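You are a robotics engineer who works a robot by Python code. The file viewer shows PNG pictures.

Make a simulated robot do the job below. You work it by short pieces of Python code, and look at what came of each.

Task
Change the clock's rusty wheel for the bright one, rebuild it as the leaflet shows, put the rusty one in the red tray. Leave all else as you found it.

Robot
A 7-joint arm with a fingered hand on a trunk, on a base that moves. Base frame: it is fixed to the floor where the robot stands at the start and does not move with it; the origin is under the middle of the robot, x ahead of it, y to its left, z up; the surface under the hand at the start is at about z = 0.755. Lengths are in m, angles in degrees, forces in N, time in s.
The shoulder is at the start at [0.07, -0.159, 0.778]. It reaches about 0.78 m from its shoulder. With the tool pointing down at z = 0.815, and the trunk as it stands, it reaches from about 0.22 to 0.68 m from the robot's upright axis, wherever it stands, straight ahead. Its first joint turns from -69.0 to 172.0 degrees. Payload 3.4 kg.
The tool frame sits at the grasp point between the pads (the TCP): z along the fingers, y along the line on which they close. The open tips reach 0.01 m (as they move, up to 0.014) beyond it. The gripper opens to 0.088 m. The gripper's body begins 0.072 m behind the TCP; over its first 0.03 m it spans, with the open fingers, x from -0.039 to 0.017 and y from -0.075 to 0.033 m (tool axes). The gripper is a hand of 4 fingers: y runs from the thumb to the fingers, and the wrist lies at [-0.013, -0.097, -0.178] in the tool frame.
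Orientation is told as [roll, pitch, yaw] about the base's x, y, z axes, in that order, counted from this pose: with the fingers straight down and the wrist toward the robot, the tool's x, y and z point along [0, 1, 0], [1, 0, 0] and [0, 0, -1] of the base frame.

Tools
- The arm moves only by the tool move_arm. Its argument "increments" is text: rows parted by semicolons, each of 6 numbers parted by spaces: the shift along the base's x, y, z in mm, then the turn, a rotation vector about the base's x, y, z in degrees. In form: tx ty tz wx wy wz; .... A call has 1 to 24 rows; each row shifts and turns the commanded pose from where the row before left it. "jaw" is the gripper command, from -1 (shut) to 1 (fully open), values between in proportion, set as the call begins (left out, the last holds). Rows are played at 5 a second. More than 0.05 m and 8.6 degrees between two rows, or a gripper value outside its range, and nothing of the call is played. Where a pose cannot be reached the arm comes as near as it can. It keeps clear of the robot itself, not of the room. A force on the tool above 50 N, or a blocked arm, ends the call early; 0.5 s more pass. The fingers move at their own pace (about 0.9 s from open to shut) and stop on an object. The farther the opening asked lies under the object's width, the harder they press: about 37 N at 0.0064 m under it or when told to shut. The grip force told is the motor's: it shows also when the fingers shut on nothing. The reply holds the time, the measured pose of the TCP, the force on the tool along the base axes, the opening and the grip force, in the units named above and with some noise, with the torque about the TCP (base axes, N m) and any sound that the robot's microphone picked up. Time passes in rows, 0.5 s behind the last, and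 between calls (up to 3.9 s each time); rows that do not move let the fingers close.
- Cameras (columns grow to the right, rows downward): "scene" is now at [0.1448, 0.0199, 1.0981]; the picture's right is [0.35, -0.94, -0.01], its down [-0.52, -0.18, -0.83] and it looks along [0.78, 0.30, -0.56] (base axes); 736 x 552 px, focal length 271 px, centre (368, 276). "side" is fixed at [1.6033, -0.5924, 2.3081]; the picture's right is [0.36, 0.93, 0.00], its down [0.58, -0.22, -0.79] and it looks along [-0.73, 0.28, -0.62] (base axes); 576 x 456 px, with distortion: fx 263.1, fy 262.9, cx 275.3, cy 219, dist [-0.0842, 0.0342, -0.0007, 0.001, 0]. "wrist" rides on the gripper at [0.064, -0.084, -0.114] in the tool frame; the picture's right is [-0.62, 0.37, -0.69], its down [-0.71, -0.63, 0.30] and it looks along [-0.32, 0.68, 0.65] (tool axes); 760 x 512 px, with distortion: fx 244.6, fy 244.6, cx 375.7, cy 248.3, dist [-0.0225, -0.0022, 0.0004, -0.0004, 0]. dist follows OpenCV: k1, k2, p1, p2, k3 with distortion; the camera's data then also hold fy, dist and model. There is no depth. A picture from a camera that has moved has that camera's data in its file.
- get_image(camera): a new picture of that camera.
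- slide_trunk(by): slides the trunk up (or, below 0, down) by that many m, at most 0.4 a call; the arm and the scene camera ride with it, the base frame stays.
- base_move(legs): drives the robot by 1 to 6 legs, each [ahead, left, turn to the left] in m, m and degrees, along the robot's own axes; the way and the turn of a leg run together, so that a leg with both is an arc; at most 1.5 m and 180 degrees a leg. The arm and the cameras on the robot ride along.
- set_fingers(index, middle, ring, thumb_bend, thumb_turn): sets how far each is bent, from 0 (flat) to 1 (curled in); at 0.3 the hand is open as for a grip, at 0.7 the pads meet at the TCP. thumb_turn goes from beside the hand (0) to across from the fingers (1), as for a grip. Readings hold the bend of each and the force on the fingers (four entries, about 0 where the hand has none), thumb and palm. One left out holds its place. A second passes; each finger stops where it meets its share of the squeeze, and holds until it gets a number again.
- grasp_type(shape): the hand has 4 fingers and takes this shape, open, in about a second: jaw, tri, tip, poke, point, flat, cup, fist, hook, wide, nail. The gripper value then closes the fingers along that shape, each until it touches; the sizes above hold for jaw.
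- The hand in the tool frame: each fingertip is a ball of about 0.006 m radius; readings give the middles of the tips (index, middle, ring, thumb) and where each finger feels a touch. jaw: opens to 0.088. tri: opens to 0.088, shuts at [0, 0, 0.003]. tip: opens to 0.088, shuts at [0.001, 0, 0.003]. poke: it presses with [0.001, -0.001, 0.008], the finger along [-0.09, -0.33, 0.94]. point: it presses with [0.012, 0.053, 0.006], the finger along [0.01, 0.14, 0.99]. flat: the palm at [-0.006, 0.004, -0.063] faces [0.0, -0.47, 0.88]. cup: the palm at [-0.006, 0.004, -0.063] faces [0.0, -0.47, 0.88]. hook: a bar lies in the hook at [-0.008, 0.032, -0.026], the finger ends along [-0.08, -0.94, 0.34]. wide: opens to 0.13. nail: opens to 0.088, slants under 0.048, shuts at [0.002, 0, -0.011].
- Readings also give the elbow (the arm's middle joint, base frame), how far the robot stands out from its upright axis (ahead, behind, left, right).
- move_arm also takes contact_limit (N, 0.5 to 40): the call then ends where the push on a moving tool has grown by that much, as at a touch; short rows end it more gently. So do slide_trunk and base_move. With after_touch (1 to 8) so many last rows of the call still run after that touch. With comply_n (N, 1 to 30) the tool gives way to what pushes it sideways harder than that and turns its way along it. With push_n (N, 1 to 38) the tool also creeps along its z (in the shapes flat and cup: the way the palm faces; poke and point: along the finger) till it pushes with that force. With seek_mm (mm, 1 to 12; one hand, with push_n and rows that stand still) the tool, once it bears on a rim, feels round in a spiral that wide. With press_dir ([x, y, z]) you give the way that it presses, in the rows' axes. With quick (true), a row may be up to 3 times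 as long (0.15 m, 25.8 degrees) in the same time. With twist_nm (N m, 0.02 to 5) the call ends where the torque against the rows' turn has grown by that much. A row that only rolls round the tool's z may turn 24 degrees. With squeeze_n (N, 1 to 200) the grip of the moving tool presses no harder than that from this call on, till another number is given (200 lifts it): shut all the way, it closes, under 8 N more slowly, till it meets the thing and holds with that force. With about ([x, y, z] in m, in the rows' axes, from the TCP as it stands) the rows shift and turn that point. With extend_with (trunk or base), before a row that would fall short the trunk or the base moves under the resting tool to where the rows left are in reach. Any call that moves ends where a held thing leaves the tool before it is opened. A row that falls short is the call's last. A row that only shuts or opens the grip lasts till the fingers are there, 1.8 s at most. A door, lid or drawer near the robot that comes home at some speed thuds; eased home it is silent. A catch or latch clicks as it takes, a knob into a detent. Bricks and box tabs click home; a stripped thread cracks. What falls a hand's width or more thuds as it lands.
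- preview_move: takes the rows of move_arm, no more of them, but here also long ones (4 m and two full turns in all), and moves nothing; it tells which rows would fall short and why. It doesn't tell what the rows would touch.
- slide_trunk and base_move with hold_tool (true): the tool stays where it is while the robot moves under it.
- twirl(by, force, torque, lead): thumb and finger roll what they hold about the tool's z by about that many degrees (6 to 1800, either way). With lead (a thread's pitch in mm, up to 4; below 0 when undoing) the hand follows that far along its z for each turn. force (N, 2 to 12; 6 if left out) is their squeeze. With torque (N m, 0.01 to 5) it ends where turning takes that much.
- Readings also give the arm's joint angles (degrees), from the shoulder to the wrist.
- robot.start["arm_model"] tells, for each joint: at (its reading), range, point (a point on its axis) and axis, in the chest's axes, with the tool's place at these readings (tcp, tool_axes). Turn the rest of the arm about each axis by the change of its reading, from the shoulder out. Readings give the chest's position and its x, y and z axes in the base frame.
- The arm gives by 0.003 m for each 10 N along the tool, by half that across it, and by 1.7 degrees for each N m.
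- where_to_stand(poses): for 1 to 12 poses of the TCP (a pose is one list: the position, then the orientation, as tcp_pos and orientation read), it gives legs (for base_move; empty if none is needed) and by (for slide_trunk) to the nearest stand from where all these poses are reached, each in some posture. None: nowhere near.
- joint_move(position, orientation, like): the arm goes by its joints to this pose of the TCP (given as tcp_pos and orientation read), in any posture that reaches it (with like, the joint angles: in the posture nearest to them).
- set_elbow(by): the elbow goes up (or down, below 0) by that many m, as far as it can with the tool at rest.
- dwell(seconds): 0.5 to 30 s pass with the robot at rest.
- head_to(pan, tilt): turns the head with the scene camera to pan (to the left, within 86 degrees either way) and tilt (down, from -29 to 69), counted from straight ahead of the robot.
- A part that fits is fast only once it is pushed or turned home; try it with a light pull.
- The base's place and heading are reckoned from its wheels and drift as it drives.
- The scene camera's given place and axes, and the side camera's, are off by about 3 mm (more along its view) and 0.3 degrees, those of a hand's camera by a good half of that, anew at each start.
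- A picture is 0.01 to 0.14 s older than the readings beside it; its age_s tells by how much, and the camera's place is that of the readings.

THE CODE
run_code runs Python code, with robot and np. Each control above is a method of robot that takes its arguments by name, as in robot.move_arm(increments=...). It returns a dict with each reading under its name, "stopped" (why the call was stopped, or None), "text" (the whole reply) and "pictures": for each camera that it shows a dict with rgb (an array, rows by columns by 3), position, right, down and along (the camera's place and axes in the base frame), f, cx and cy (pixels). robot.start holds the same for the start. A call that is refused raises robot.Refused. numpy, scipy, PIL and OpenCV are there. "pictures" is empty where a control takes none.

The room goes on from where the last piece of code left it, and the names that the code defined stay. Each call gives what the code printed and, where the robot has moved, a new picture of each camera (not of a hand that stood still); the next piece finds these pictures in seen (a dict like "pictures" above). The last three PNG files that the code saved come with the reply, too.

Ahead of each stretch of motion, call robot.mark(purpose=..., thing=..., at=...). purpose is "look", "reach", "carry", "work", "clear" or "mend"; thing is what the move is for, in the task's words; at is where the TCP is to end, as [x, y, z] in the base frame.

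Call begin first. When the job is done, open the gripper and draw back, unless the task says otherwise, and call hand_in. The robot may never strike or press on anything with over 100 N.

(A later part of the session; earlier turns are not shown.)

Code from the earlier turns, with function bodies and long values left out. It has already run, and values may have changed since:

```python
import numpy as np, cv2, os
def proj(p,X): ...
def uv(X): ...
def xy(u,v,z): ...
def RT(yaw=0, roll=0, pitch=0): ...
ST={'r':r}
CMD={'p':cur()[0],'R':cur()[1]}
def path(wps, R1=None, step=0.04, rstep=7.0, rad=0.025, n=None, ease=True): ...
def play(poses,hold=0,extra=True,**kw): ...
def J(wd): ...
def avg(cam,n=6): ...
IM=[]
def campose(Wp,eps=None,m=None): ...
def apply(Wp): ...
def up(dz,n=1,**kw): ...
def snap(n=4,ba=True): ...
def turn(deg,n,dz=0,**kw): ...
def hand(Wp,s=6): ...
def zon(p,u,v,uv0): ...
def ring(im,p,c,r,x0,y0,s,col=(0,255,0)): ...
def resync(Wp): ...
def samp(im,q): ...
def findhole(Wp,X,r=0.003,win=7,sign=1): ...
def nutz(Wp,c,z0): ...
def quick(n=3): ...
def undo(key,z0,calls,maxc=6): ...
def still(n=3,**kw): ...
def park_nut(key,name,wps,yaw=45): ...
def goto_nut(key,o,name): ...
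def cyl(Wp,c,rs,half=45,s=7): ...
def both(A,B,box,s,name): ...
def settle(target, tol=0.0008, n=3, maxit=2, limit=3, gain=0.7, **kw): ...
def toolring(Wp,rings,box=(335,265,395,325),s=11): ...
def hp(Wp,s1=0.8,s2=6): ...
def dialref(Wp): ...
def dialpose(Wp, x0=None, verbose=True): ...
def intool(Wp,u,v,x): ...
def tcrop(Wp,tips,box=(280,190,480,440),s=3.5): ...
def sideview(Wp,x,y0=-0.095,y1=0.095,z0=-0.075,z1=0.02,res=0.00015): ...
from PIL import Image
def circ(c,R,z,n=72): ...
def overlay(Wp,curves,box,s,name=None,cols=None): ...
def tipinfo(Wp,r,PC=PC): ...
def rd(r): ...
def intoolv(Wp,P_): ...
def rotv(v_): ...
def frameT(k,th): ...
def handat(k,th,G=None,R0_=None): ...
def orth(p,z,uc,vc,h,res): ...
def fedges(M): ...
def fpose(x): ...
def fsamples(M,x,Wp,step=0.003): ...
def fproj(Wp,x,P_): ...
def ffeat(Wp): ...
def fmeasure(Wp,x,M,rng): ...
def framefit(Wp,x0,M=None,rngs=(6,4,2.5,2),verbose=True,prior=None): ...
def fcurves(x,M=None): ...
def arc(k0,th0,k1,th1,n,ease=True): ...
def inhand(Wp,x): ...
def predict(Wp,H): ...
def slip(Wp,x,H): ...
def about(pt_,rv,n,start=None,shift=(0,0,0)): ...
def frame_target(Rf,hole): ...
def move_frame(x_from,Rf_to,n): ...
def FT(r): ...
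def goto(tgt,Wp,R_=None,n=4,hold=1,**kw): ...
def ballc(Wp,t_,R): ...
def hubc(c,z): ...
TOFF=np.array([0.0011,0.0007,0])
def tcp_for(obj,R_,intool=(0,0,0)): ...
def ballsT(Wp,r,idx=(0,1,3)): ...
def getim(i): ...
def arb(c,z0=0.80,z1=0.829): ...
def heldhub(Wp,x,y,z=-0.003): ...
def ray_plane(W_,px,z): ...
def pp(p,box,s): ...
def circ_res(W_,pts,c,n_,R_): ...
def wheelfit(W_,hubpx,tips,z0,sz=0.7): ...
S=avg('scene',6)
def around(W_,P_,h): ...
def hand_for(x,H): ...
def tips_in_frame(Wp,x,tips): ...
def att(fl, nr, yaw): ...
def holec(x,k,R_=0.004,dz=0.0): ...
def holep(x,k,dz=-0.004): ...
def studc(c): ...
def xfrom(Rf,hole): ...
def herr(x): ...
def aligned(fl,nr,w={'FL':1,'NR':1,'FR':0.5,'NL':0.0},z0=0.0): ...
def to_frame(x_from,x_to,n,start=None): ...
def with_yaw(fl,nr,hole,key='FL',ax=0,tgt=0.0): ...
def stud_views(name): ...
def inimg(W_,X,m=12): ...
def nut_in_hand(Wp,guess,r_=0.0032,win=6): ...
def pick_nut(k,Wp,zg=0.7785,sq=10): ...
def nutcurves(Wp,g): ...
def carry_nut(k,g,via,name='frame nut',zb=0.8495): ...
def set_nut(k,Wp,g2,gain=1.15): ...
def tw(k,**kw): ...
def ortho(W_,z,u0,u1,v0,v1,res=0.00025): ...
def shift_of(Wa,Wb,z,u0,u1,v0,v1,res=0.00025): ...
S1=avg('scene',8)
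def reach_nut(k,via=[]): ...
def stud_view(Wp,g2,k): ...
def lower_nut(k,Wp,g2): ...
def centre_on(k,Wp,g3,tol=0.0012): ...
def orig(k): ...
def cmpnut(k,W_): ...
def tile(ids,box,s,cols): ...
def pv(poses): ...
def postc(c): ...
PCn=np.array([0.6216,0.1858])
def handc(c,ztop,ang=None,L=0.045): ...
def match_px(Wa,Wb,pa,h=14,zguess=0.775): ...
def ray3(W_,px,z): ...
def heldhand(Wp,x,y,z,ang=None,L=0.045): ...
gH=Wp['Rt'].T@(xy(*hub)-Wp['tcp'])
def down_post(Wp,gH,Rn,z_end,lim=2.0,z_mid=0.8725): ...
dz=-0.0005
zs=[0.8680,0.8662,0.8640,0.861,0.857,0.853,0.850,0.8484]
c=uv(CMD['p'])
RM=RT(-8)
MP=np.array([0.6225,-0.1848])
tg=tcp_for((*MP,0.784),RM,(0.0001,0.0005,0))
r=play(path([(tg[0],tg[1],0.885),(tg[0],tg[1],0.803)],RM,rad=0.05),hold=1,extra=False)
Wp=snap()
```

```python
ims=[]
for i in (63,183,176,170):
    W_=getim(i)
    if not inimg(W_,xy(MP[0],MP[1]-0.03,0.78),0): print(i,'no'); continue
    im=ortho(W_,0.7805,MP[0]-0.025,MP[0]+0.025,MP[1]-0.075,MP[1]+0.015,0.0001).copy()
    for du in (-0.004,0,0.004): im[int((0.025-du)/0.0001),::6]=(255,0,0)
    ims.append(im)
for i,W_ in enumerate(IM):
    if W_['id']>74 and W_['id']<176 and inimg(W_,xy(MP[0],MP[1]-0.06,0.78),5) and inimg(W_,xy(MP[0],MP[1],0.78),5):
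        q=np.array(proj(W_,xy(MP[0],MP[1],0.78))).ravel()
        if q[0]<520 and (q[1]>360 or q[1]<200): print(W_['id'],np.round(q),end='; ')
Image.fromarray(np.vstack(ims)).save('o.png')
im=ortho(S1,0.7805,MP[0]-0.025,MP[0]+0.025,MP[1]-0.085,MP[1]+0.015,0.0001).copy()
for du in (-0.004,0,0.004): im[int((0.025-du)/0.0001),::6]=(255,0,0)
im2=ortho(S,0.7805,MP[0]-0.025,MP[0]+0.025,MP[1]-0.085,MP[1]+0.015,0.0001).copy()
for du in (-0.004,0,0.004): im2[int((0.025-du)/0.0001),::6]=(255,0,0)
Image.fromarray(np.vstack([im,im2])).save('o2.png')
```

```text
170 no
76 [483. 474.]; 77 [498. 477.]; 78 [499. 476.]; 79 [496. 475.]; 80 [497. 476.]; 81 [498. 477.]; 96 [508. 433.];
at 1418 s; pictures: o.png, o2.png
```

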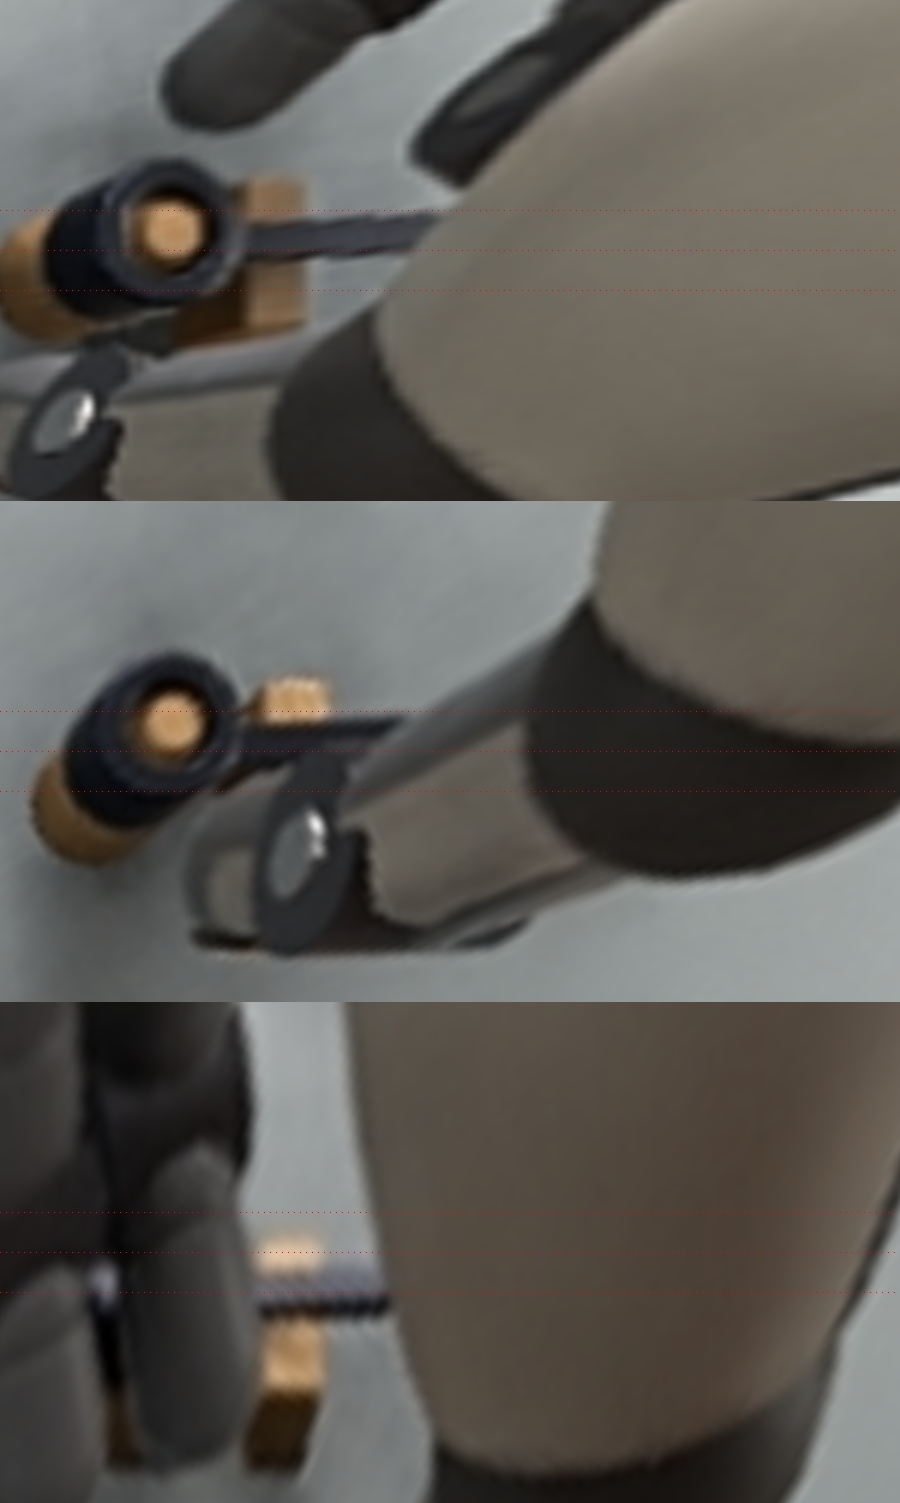

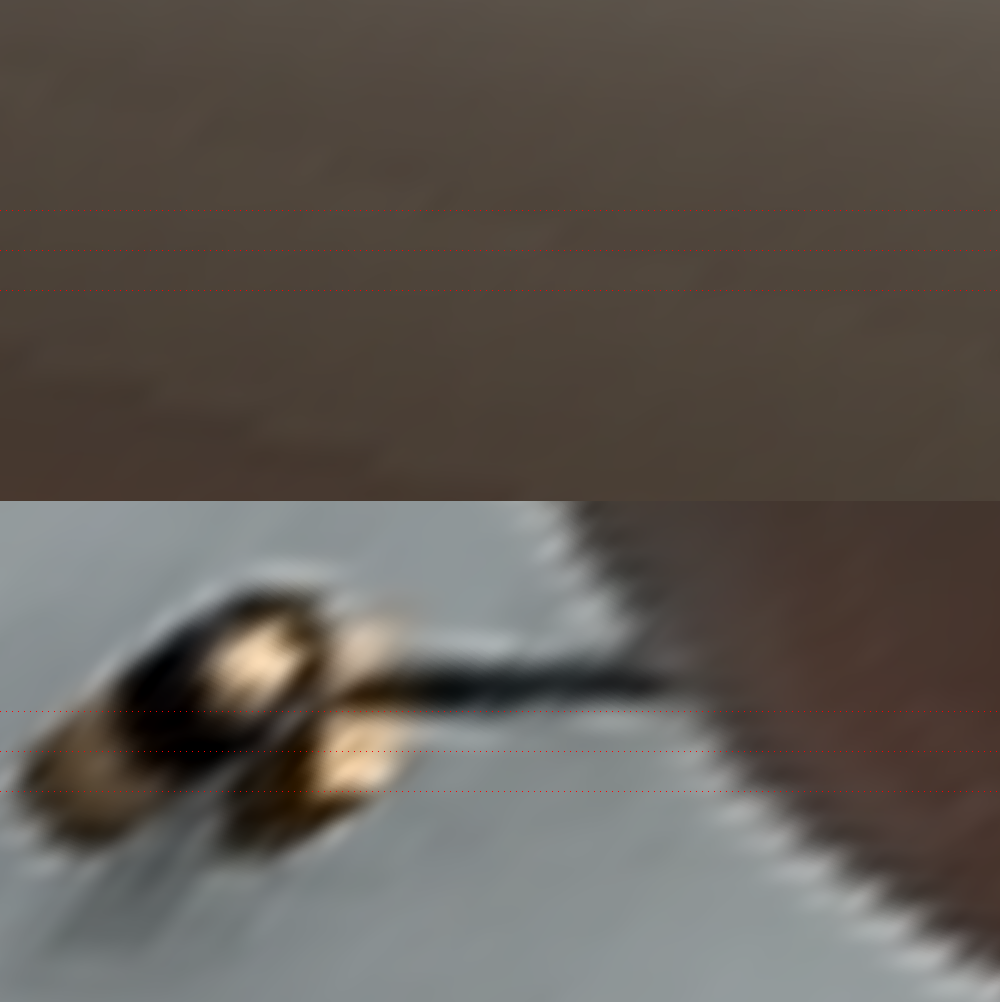

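```python
a=overlay(Wp,[],(270,350,340,420),12); b=overlay(getim(70),[],(305,275,375,345),12)
Image.fromarray(np.hstack([a,b])).save('o.png')
for yw in (5,12,20):
    print(yw); pv([(xy(*MP,0.784),RT(yw)),(xy(*MP,0.89),RT(yw)),(xy(*PCn,0.89),RT(yw+89)),(xy(*PCn,0.852),RT(yw+89))])
Image.fromarray(np.hstack([a,b])).save('o3.png')
```

```text
5
every row is in reach
12
every row is in reach
20
every row is in reach
at 1418 s; pictures: scene, wrist, side, o.png, o3.png
```

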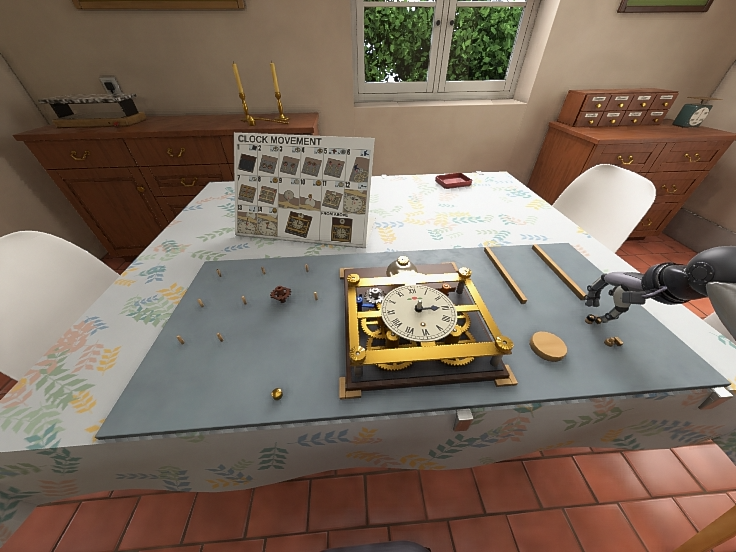

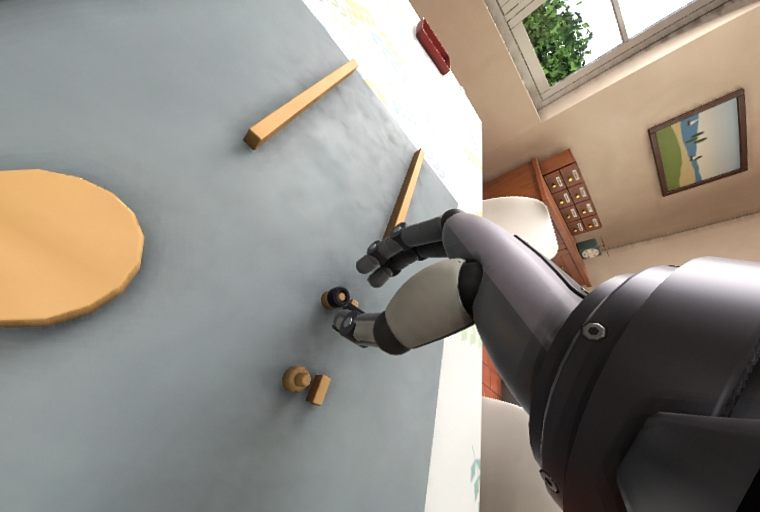

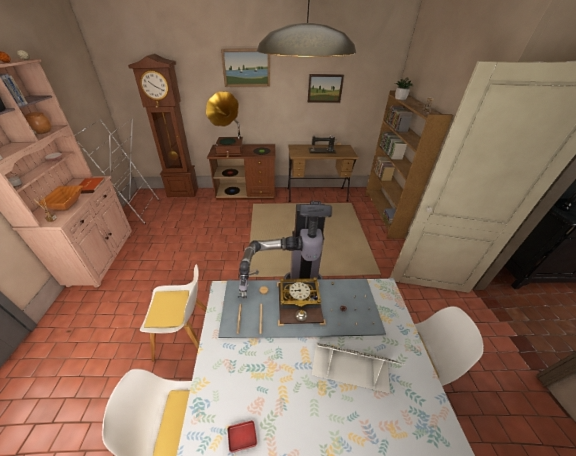

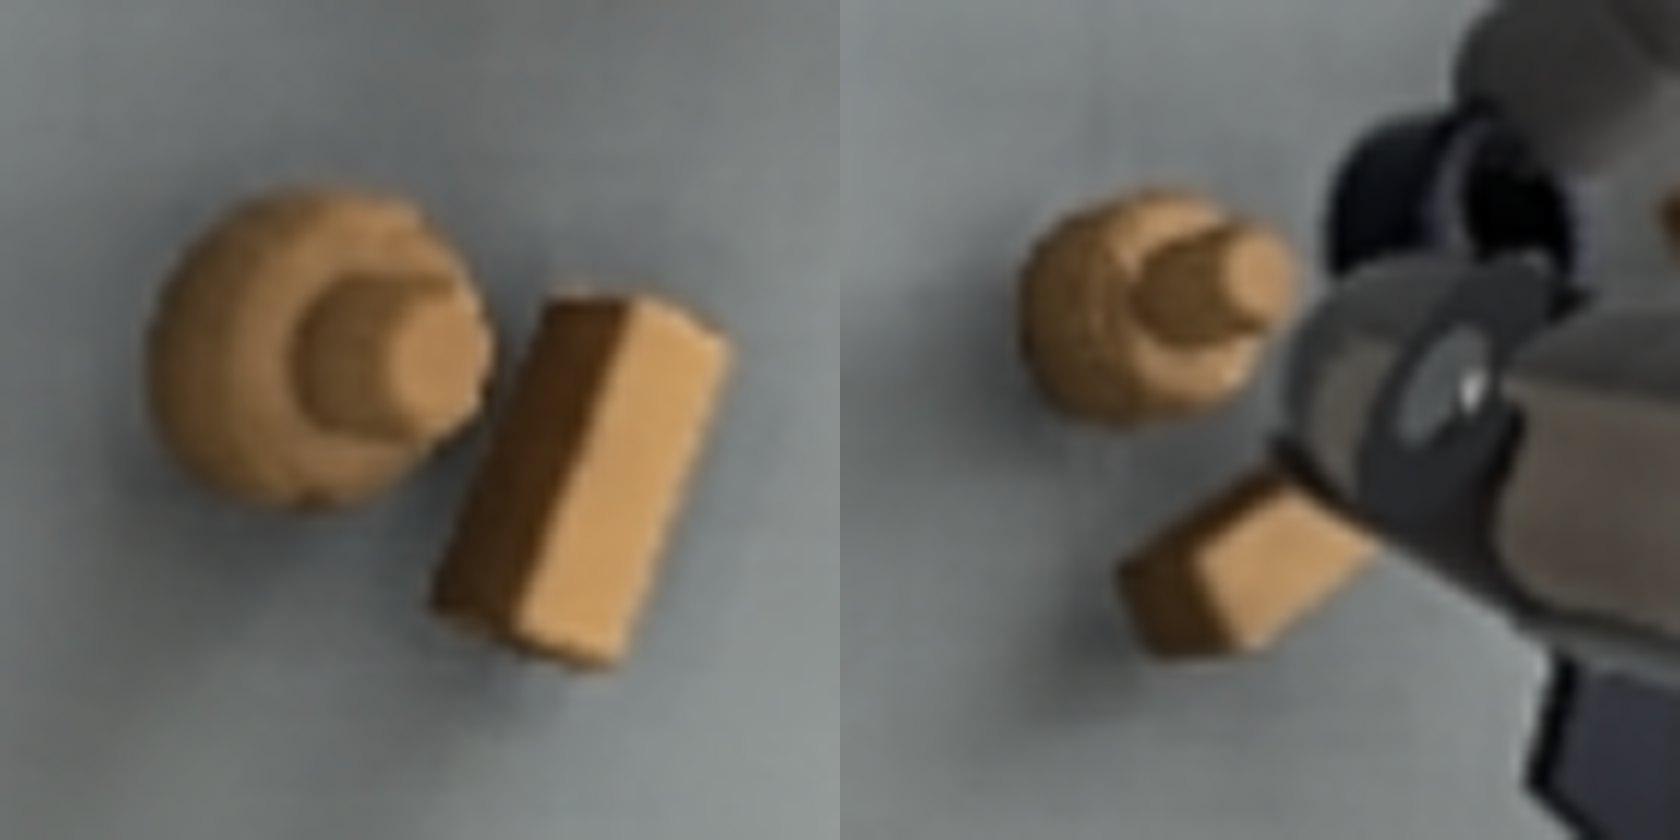

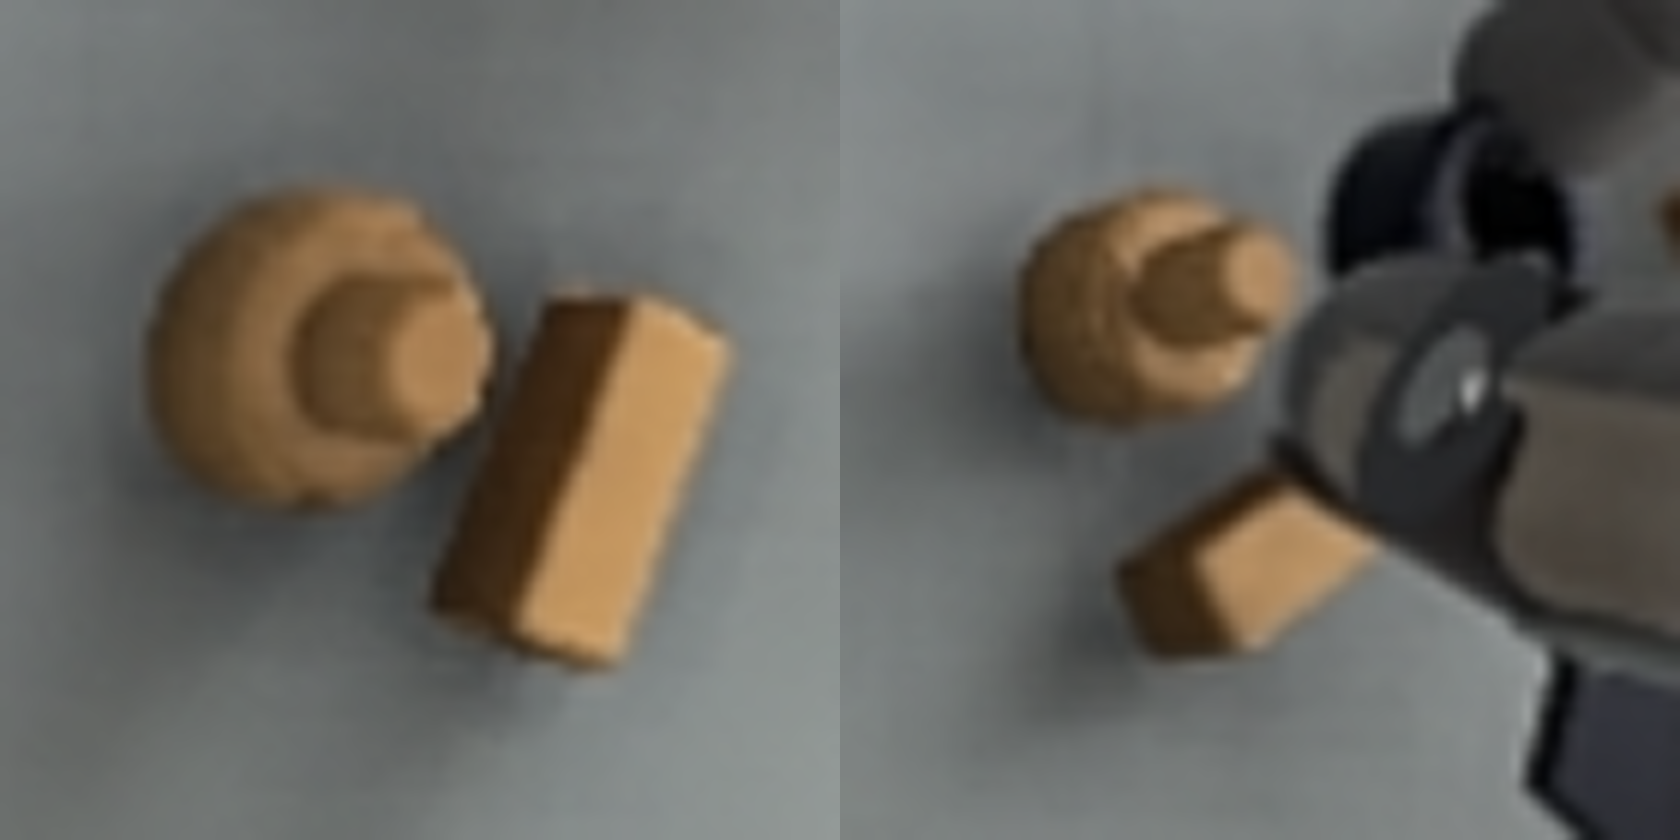

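```python
MP=uv(ray3(Wp,pp((362,467),(290,230),7),0.784))[:2]; print(MP)
RM=RT(10)
tg=tcp_for((*MP,0.7842),RM,(0.0002,0.0005,0))
err=uv(Wp['tcp']-CMD['p'])*0.7
r=play(path([(tg[0]-err[0],tg[1]-err[1],0.799),tuple(tg-err)],RM,n=6,rad=0.004),hold=1,contact_limit=2.5,extra=False); FT(r)
Wp=snap(); print('FK',uv(ST['p']))
q,sc=findhole(Wp,xy(*MP,0.784),r=0.003,sign=-1); print('pin top px',q,sc,'(hour grip had 360.9,290.6)')
overlay(Wp,handc(MP,0.784,-87),(310,245,420,360),9,'o.png')
```

```text
[ 0.6231 -0.1849]
t 1419.7 uvz [ 0.6204 -0.1864  0.7832] ori [-0.27 -0.24  9.88] F [-0.57  0.11  0.3 ] T [ 0.02  -0.025 -0.01 ] w 0.0285 gf 0.1 stop None
   F uvz [-0.57  0.11  0.3 ] T uvz [ 0.02  -0.025 -0.01 ] w 0.0285 ff [0.0, 0.1, 0.0, 0.1, 0.0, 0.0] tips [[0.0076, 0.0198, 0.0029], [-0.0001, -0.0209, 0.0022]] touch None None
snap 184 tcp [ 0.6201 -0.1861  0.7839] ori [-0.2  -0.33  9.95] -cmd [-1.5 -0.5  0.6] eps [-0.4  0.3  0.7] mnt [ 1.3 -1.  -2.1]
FK [ 0.6204 -0.1864  0.7832]
pin top px [361.9427 290.7307] 0.9968633651733398 (hour grip had 360.9,290.6)
at 1420 s; pictures: scene, wrist, side, o.png
```

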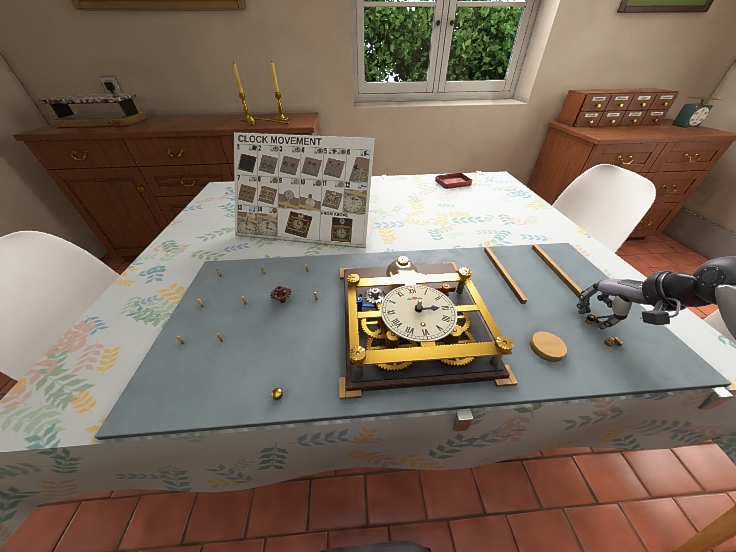

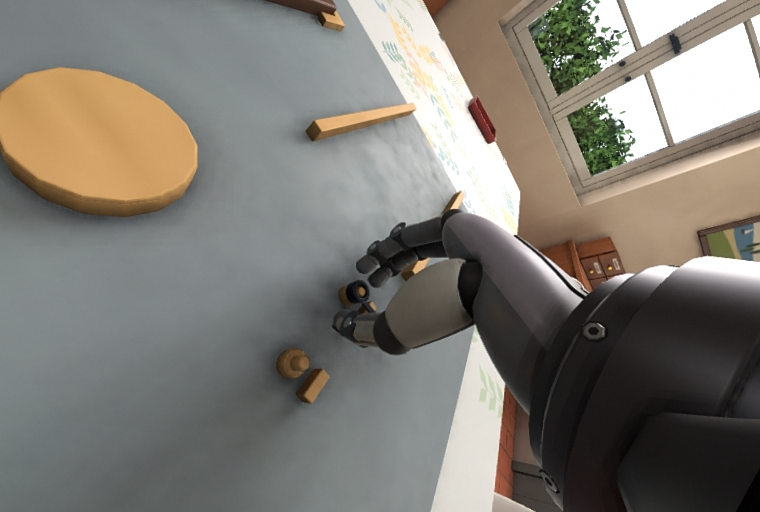

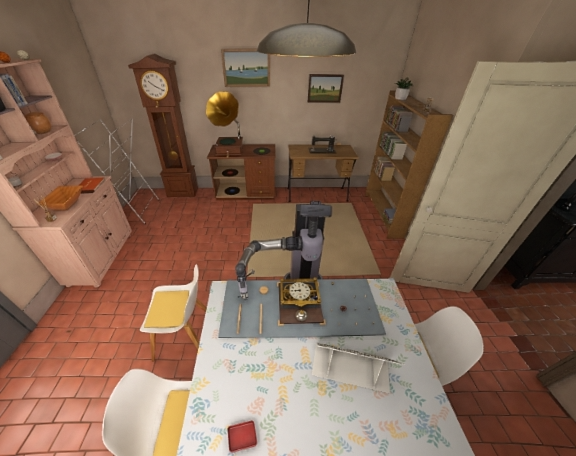

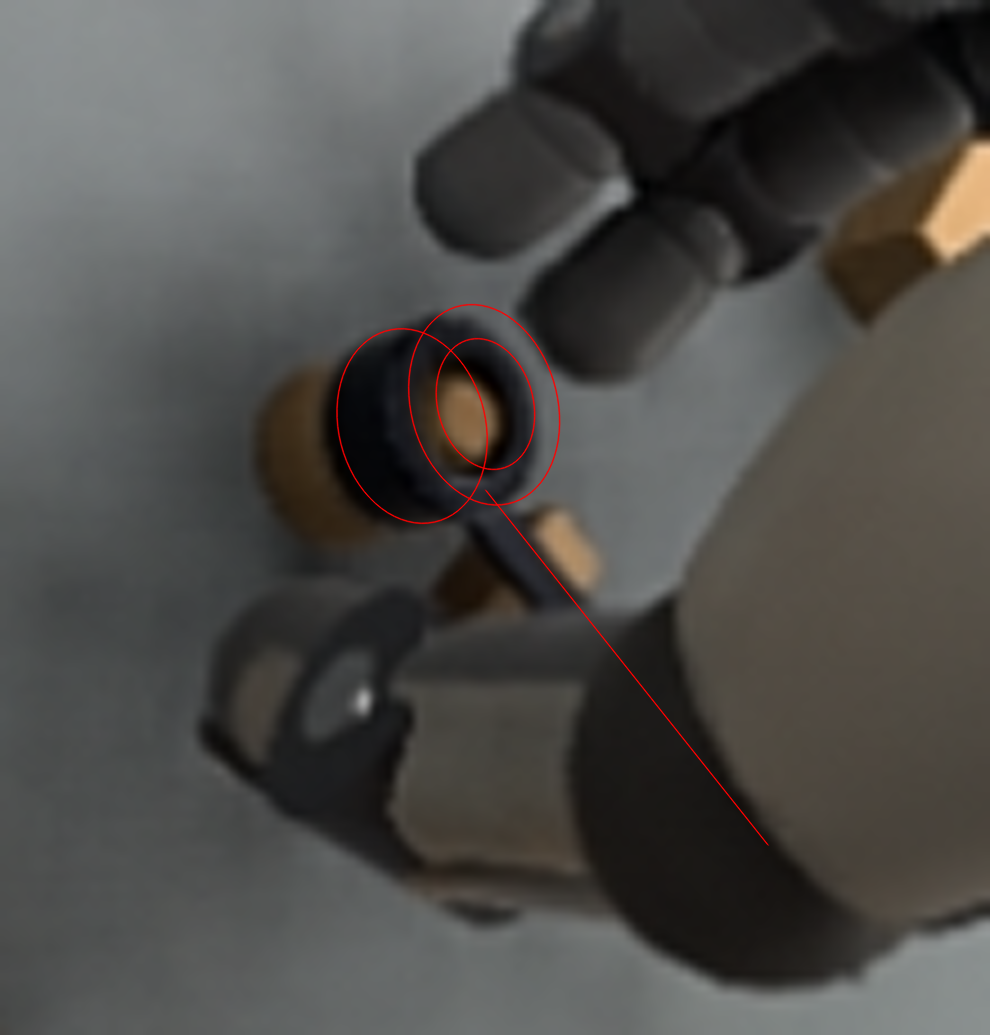

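```python
r=still(1,jaw=-1,squeeze_n=5,extra=False); FT(r)
Wg=avg('wrist',3)
assert 0.003<r['grip_width']<0.02
RX=RT(98.3)
tgP=tcp_for((*PCn,0.8825),RX,(0.0006,0.0004,0))
robot.mark(purpose='carry',thing='minute hand',at=xy(tgP[0],tgP[1],0.854).tolist())
c=uv(CMD['p'])
P0=[(xy(c[0],c[1],c[2]+d),CMD['R']) for d in (0.006,0.02)]
sv=dict(CMD); CMD['p']=P0[-1][0]
P=P0+path([(c[0],c[1],0.895),(tgP[0],tgP[1],0.90),tuple(tgP)],RX,rad=0.04); CMD.update(sv)
r=play(P,hold=1,extra=False); FT(r)
Wp=snap()
a=overlay(Wp,heldhand(Wp,0.0006,0.0004,0.0005)+postc(PCn),(305,245,405,355),9)
b=cv2.resize(Wg['rgb'][245:355,305:405].astype(np.uint8),None,fx=9,fy=9,interpolation=cv2.INTER_CUBIC)
Image.fromarray(np.hstack([a,b])).save('o.png')
S=avg('scene',6); overlay(S,[],(375,255,465,345),10,'o2.png')
```

```text
t 1421.6 uvz [ 0.6213 -0.1862  0.7826] ori [-0.24 -0.23  9.9 ] F [ 2.51 -0.48  1.6 ] T [-0.038 -0.014  0.03 ] w 0.0068 gf 5.2 stop None
   > mean force: [0.82, -0.37, 0.34]
   > touch: [[0.0062, 0.0063, 0.003], [-0.0044, 0.0064, 0.0077], -, [0.0019, -0.0058, 0.0016]]
   F uvz [ 0.9  -0.07  0.34] T uvz [-0.038 -0.014  0.03 ] w 0.0068 ff [2.5, 4.3, 0.0, 0.0, 3.9, 0.0] tips [[0.0073, 0.0112, 0.0034], [-0.0006, -0.0105, 0.0026]] touch [[0.0062, 0.0063, 0.003], [-0.0044, 0.0064, 0.0077], None, [0.0019, -0.0058, 0.0016]] None
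t 1426.3 uvz [0.6243 0.185  0.8821] ori [ 0.1   0.02 98.17] F [-0.46 -0.49 -0.3 ] T [-0.016  0.015 -0.01 ] w 0.0078 gf 4.6 stop None
   > touch: [[0.0068, 0.0059, 0.0028], [-0.0038, 0.0051, 0.0031], -, [0.0006, -0.0062, 0.0022]]
   F uvz [-0.46 -0.49 -0.3 ] T uvz [-0.016  0.015 -0.01 ] w 0.0078 ff [2.4, 2.1, 0.0, 0.0, 3.8, 0.0] tips [[0.007, 0.0096, 0.0028], [-0.0006, -0.0105, 0.0026]] touch [[0.0068, 0.0059, 0.0028], [-0.0038, 0.0051, 0.0031], None, [0.0006, -0.0062, 0.0022]] None
snap 185 tcp [0.6228 0.185  0.8822] ori [ 0.08 -0.1  98.23] -cmd [-0.6  0.  -0.3] eps [-1.4 -0.   0. ] mnt [ 1.3 -0.9 -2.1]
at 1426 s; pictures: scene, wrist, side, o.png, o2.png
```

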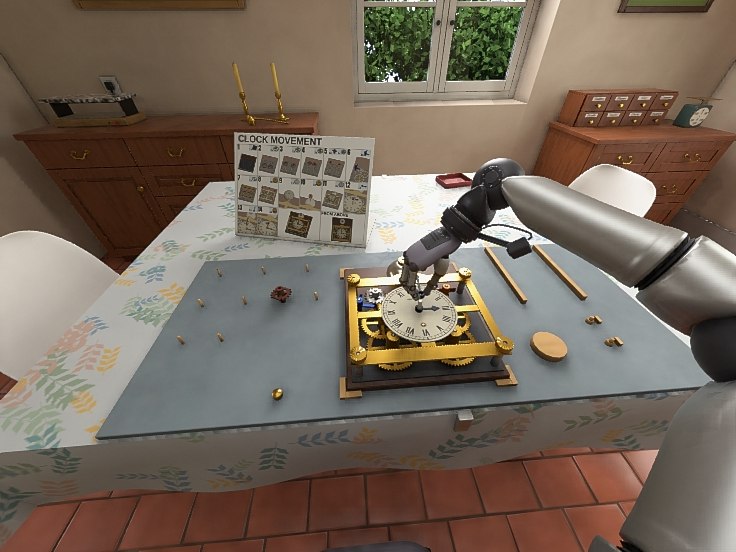

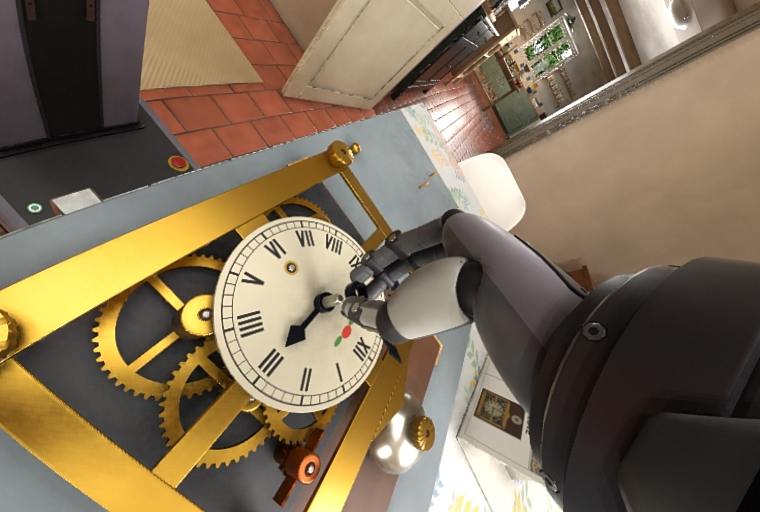

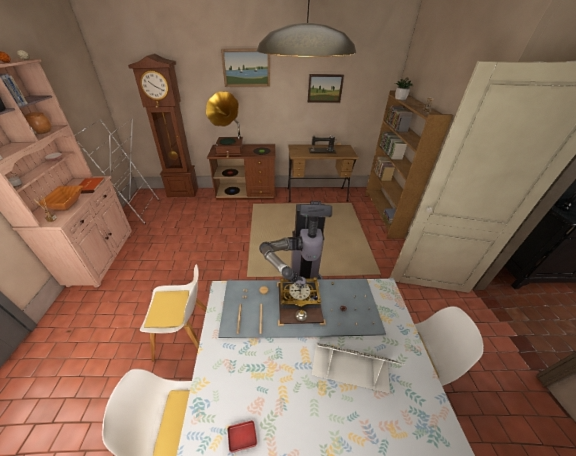

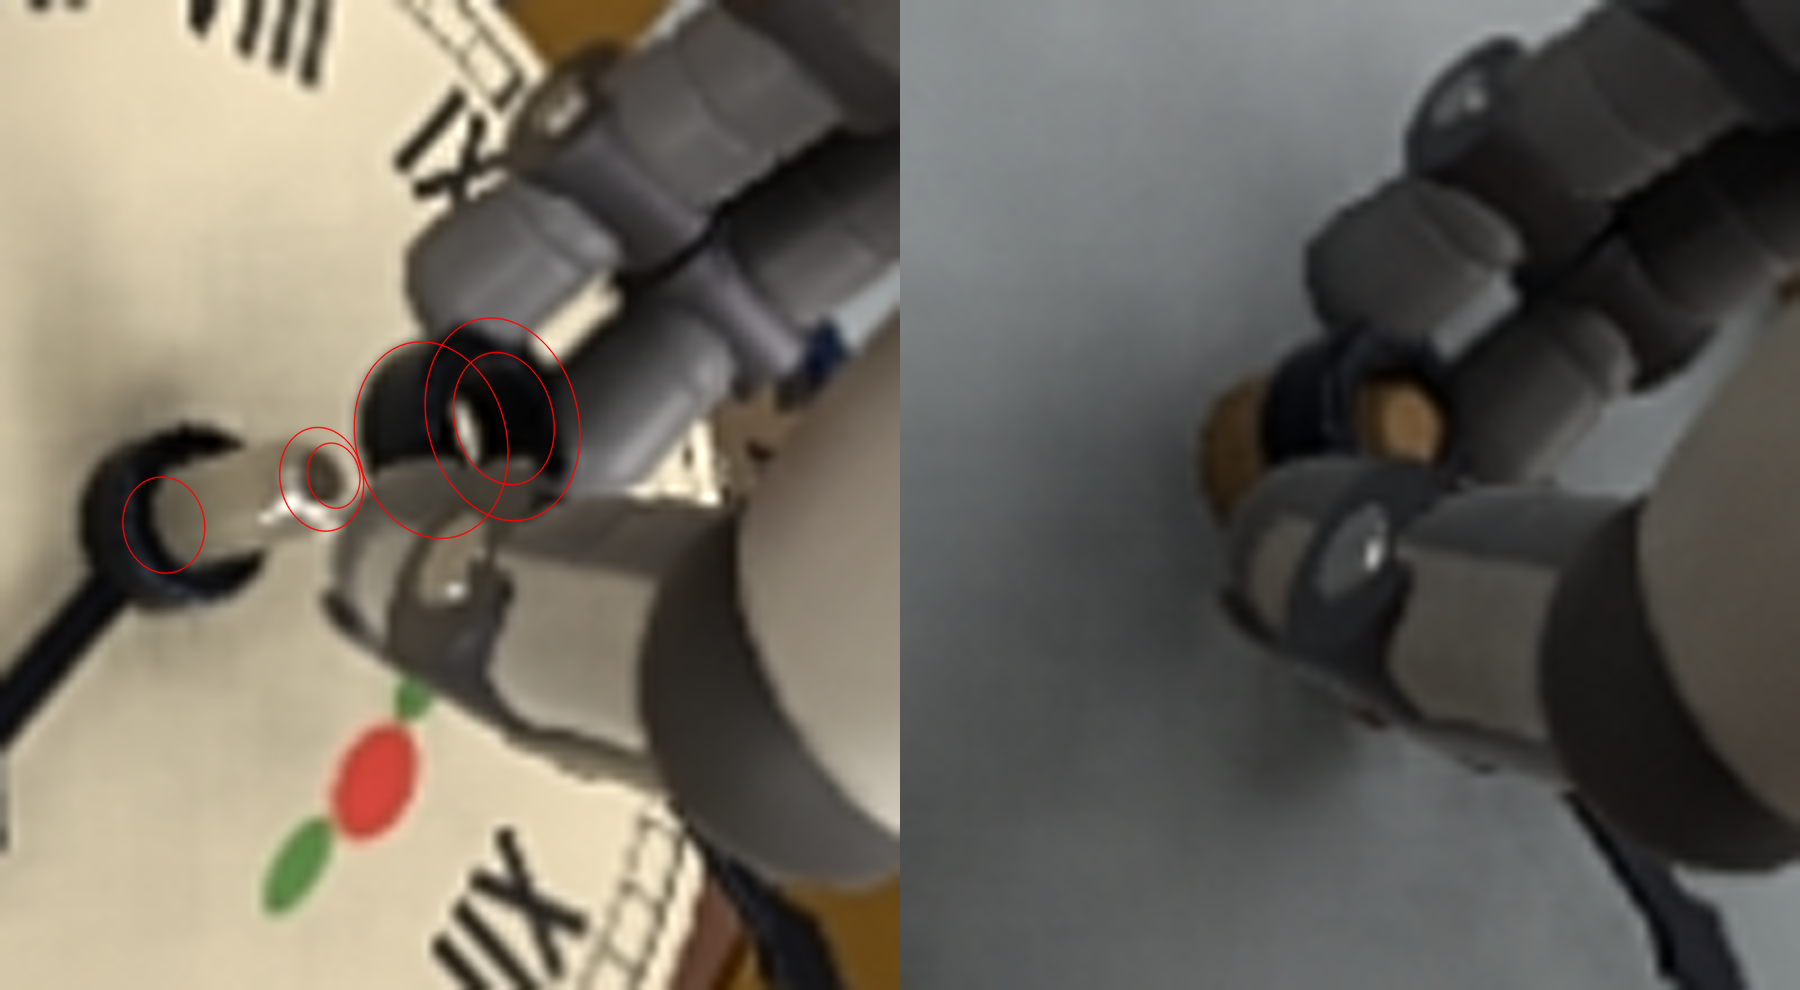

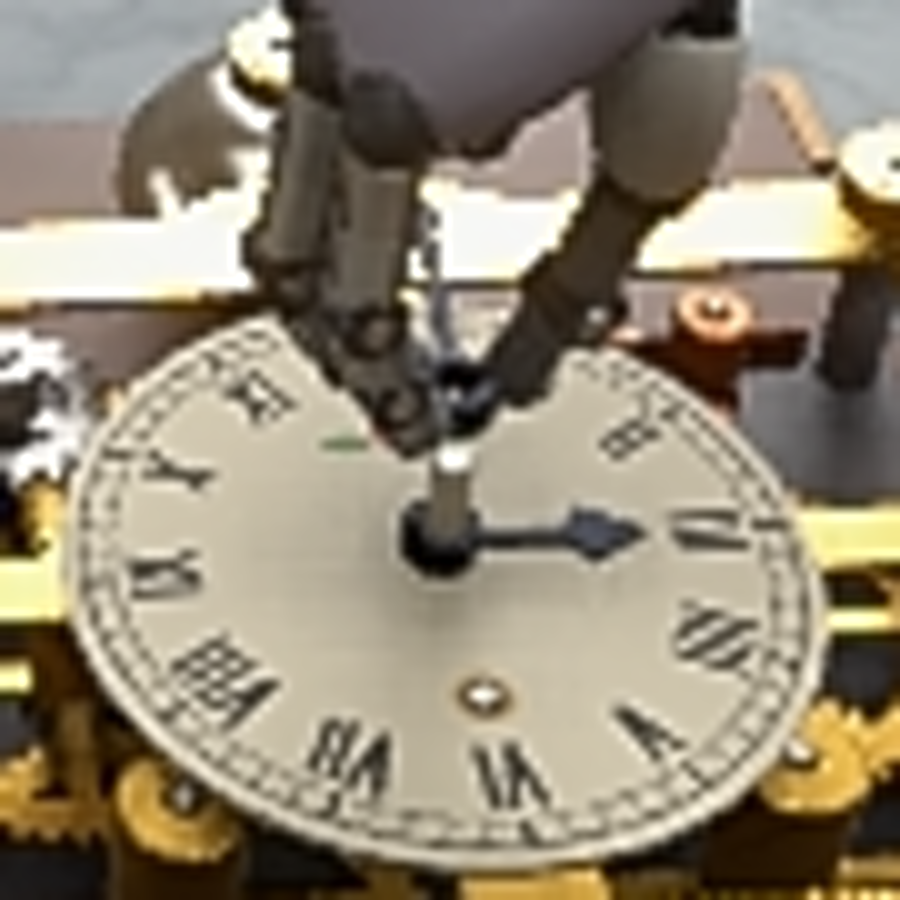

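```python
zt=uv(Wp['tcp'])[2]
hub=uv(ray3(Wp,pp((501,420),(305,245),9),zt-0.0002)); print('hub',hub,'off post',np.round((hub[:2]-PCn)*1000,1))
ps=uv(ray3(Wp,pp((329,473),(305,245),9),0.861)); print('post seen',ps)
C=[np.array([xy(hub[0]+s*np.cos(np.radians(a_)),hub[1]+s*np.sin(np.radians(a_)),hub[2]-0.0053) for s in np.linspace(0.007,0.06,8)]) for a_ in (-3.7,1.3,6.3)]
overlay(Wp,C,(350,300,430,380),12,'o.png',cols=[(0,255,0),(255,0,0),(0,255,255)])
```

```text
hub [0.6208 0.1852 0.882 ] off post [-0.8 -0.6]
post seen [0.6212 0.1856 0.861 ]
at 1426 s; pictures: o.png
```

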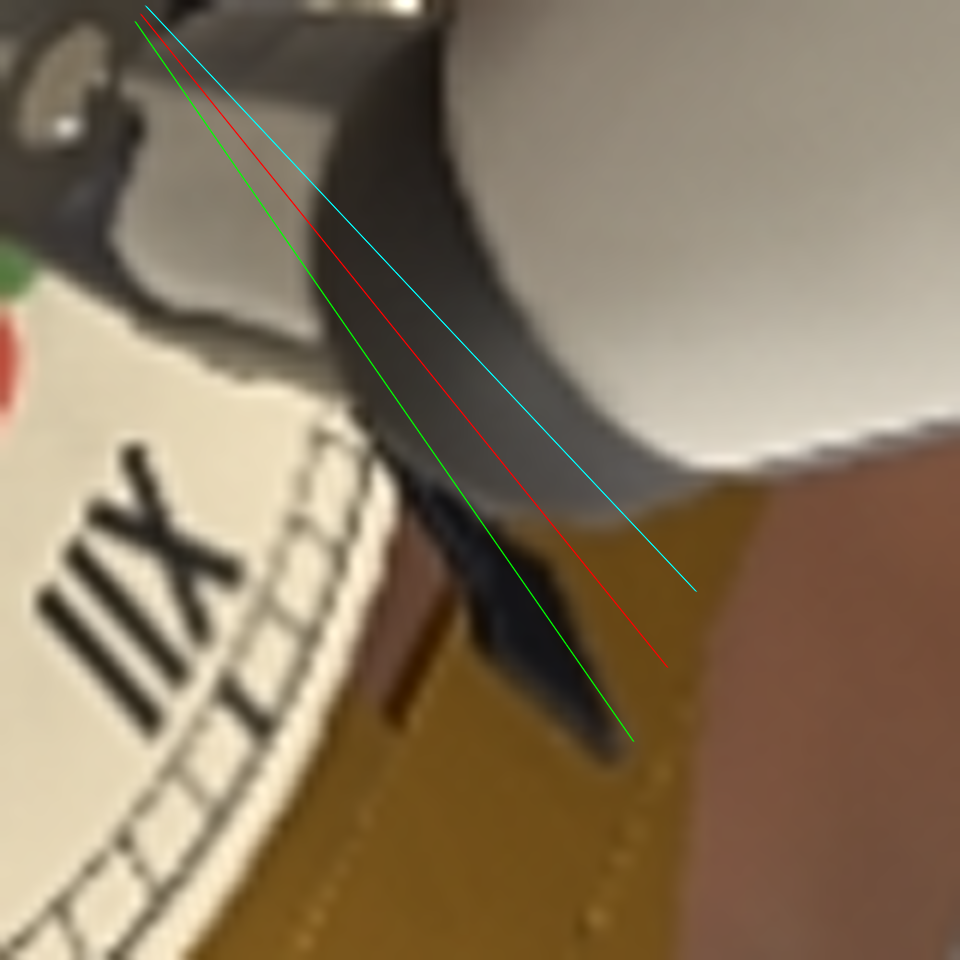

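```python
gM=Wp['Rt'].T@(xy(*hub)-Wp['tcp']); print(np.round((gM-TOFF)*1000,1))
PCo=PCn.copy(); PCn=(PCn+ps[:2])/2
Wp,r=down_post(Wp,gM,RT(103.8),0.8545,lim=2.8)
def pointer_view(name):
    hub_=uv(Wp['tcp']+Wp['Rt']@gM)
    C=[np.array([xy(hub_[0]+s*np.cos(np.radians(a_)),hub_[1]+s*np.sin(np.radians(a_)),hub_[2]-0.0053) for s in np.linspace(0.007,0.06,8)]) for a_ in (-3.7,1.3,6.3)]
    overlay(Wp,C+handc(PCn,0.8533)+postc(PCn)[:1],(310,255,430,385),8,name,cols=[(0,255,0),(255,0,0),(0,255,255)]+[(255,0,0)]*4)
pointer_view('o.png')
```

```text
[ 0.9 -0.2  0.2]
t 1427.5 uvz [0.6232 0.1867 0.8737] ori [  0.12  -0.15 103.52] F [-0.31 -0.32 -0.6 ] T [-0.006 -0.013 -0.02 ] w 0.0078 gf 5.0 stop None
   > touch: [[0.0062, 0.0069, 0.0033], [-0.004, 0.0055, 0.0031], -, [0.0006, -0.0058, 0.0019]]
snap 186 tcp [0.6235 0.1866 0.8733] ori [  0.12  -0.22 103.63] -cmd [-0.4  1.2  0.4] eps [ 0.3 -0.1 -0.4] mnt [ 1.3 -0.9 -2.1]
off post [0.1 0.9]
t 1429.6 uvz [0.6232 0.1848 0.854 ] ori [  0.15  -0.07 103.56] F [-0.87 -0.53 -0.3 ] T [-0.007  0.019  0.01 ] w 0.0067 gf 3.0 stop None
   > touch: [[0.0059, 0.0064, 0.0023], [-0.0042, 0.0045, 0.0043], -, [0.0006, -0.0068, 0.0041]]
   F uvz [-0.87 -0.53 -0.3 ] T uvz [-0.007  0.019  0.01 ] w 0.0067 ff [1.7, 1.0, 0.1, 0.0, 2.9, 0.2] tips [[0.007, 0.0096, 0.0028], [0.0002, -0.011, 0.0026]] touch [[0.0059, 0.0064, 0.0023], [-0.0042, 0.0045, 0.0043], None, [0.0006, -0.0068, 0.0041]] None
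snap 187 tcp [0.6235 0.1854 0.8548] ori [  0.12  -0.27 103.59] -cmd [-0.4  0.7  0.7] eps [0.3 0.6 0.8] mnt [ 1.3 -0.9 -2.1]
hub top [0.6214 0.1854 0.8546]
at 1430 s; pictures: scene, wrist, side, o.png
```

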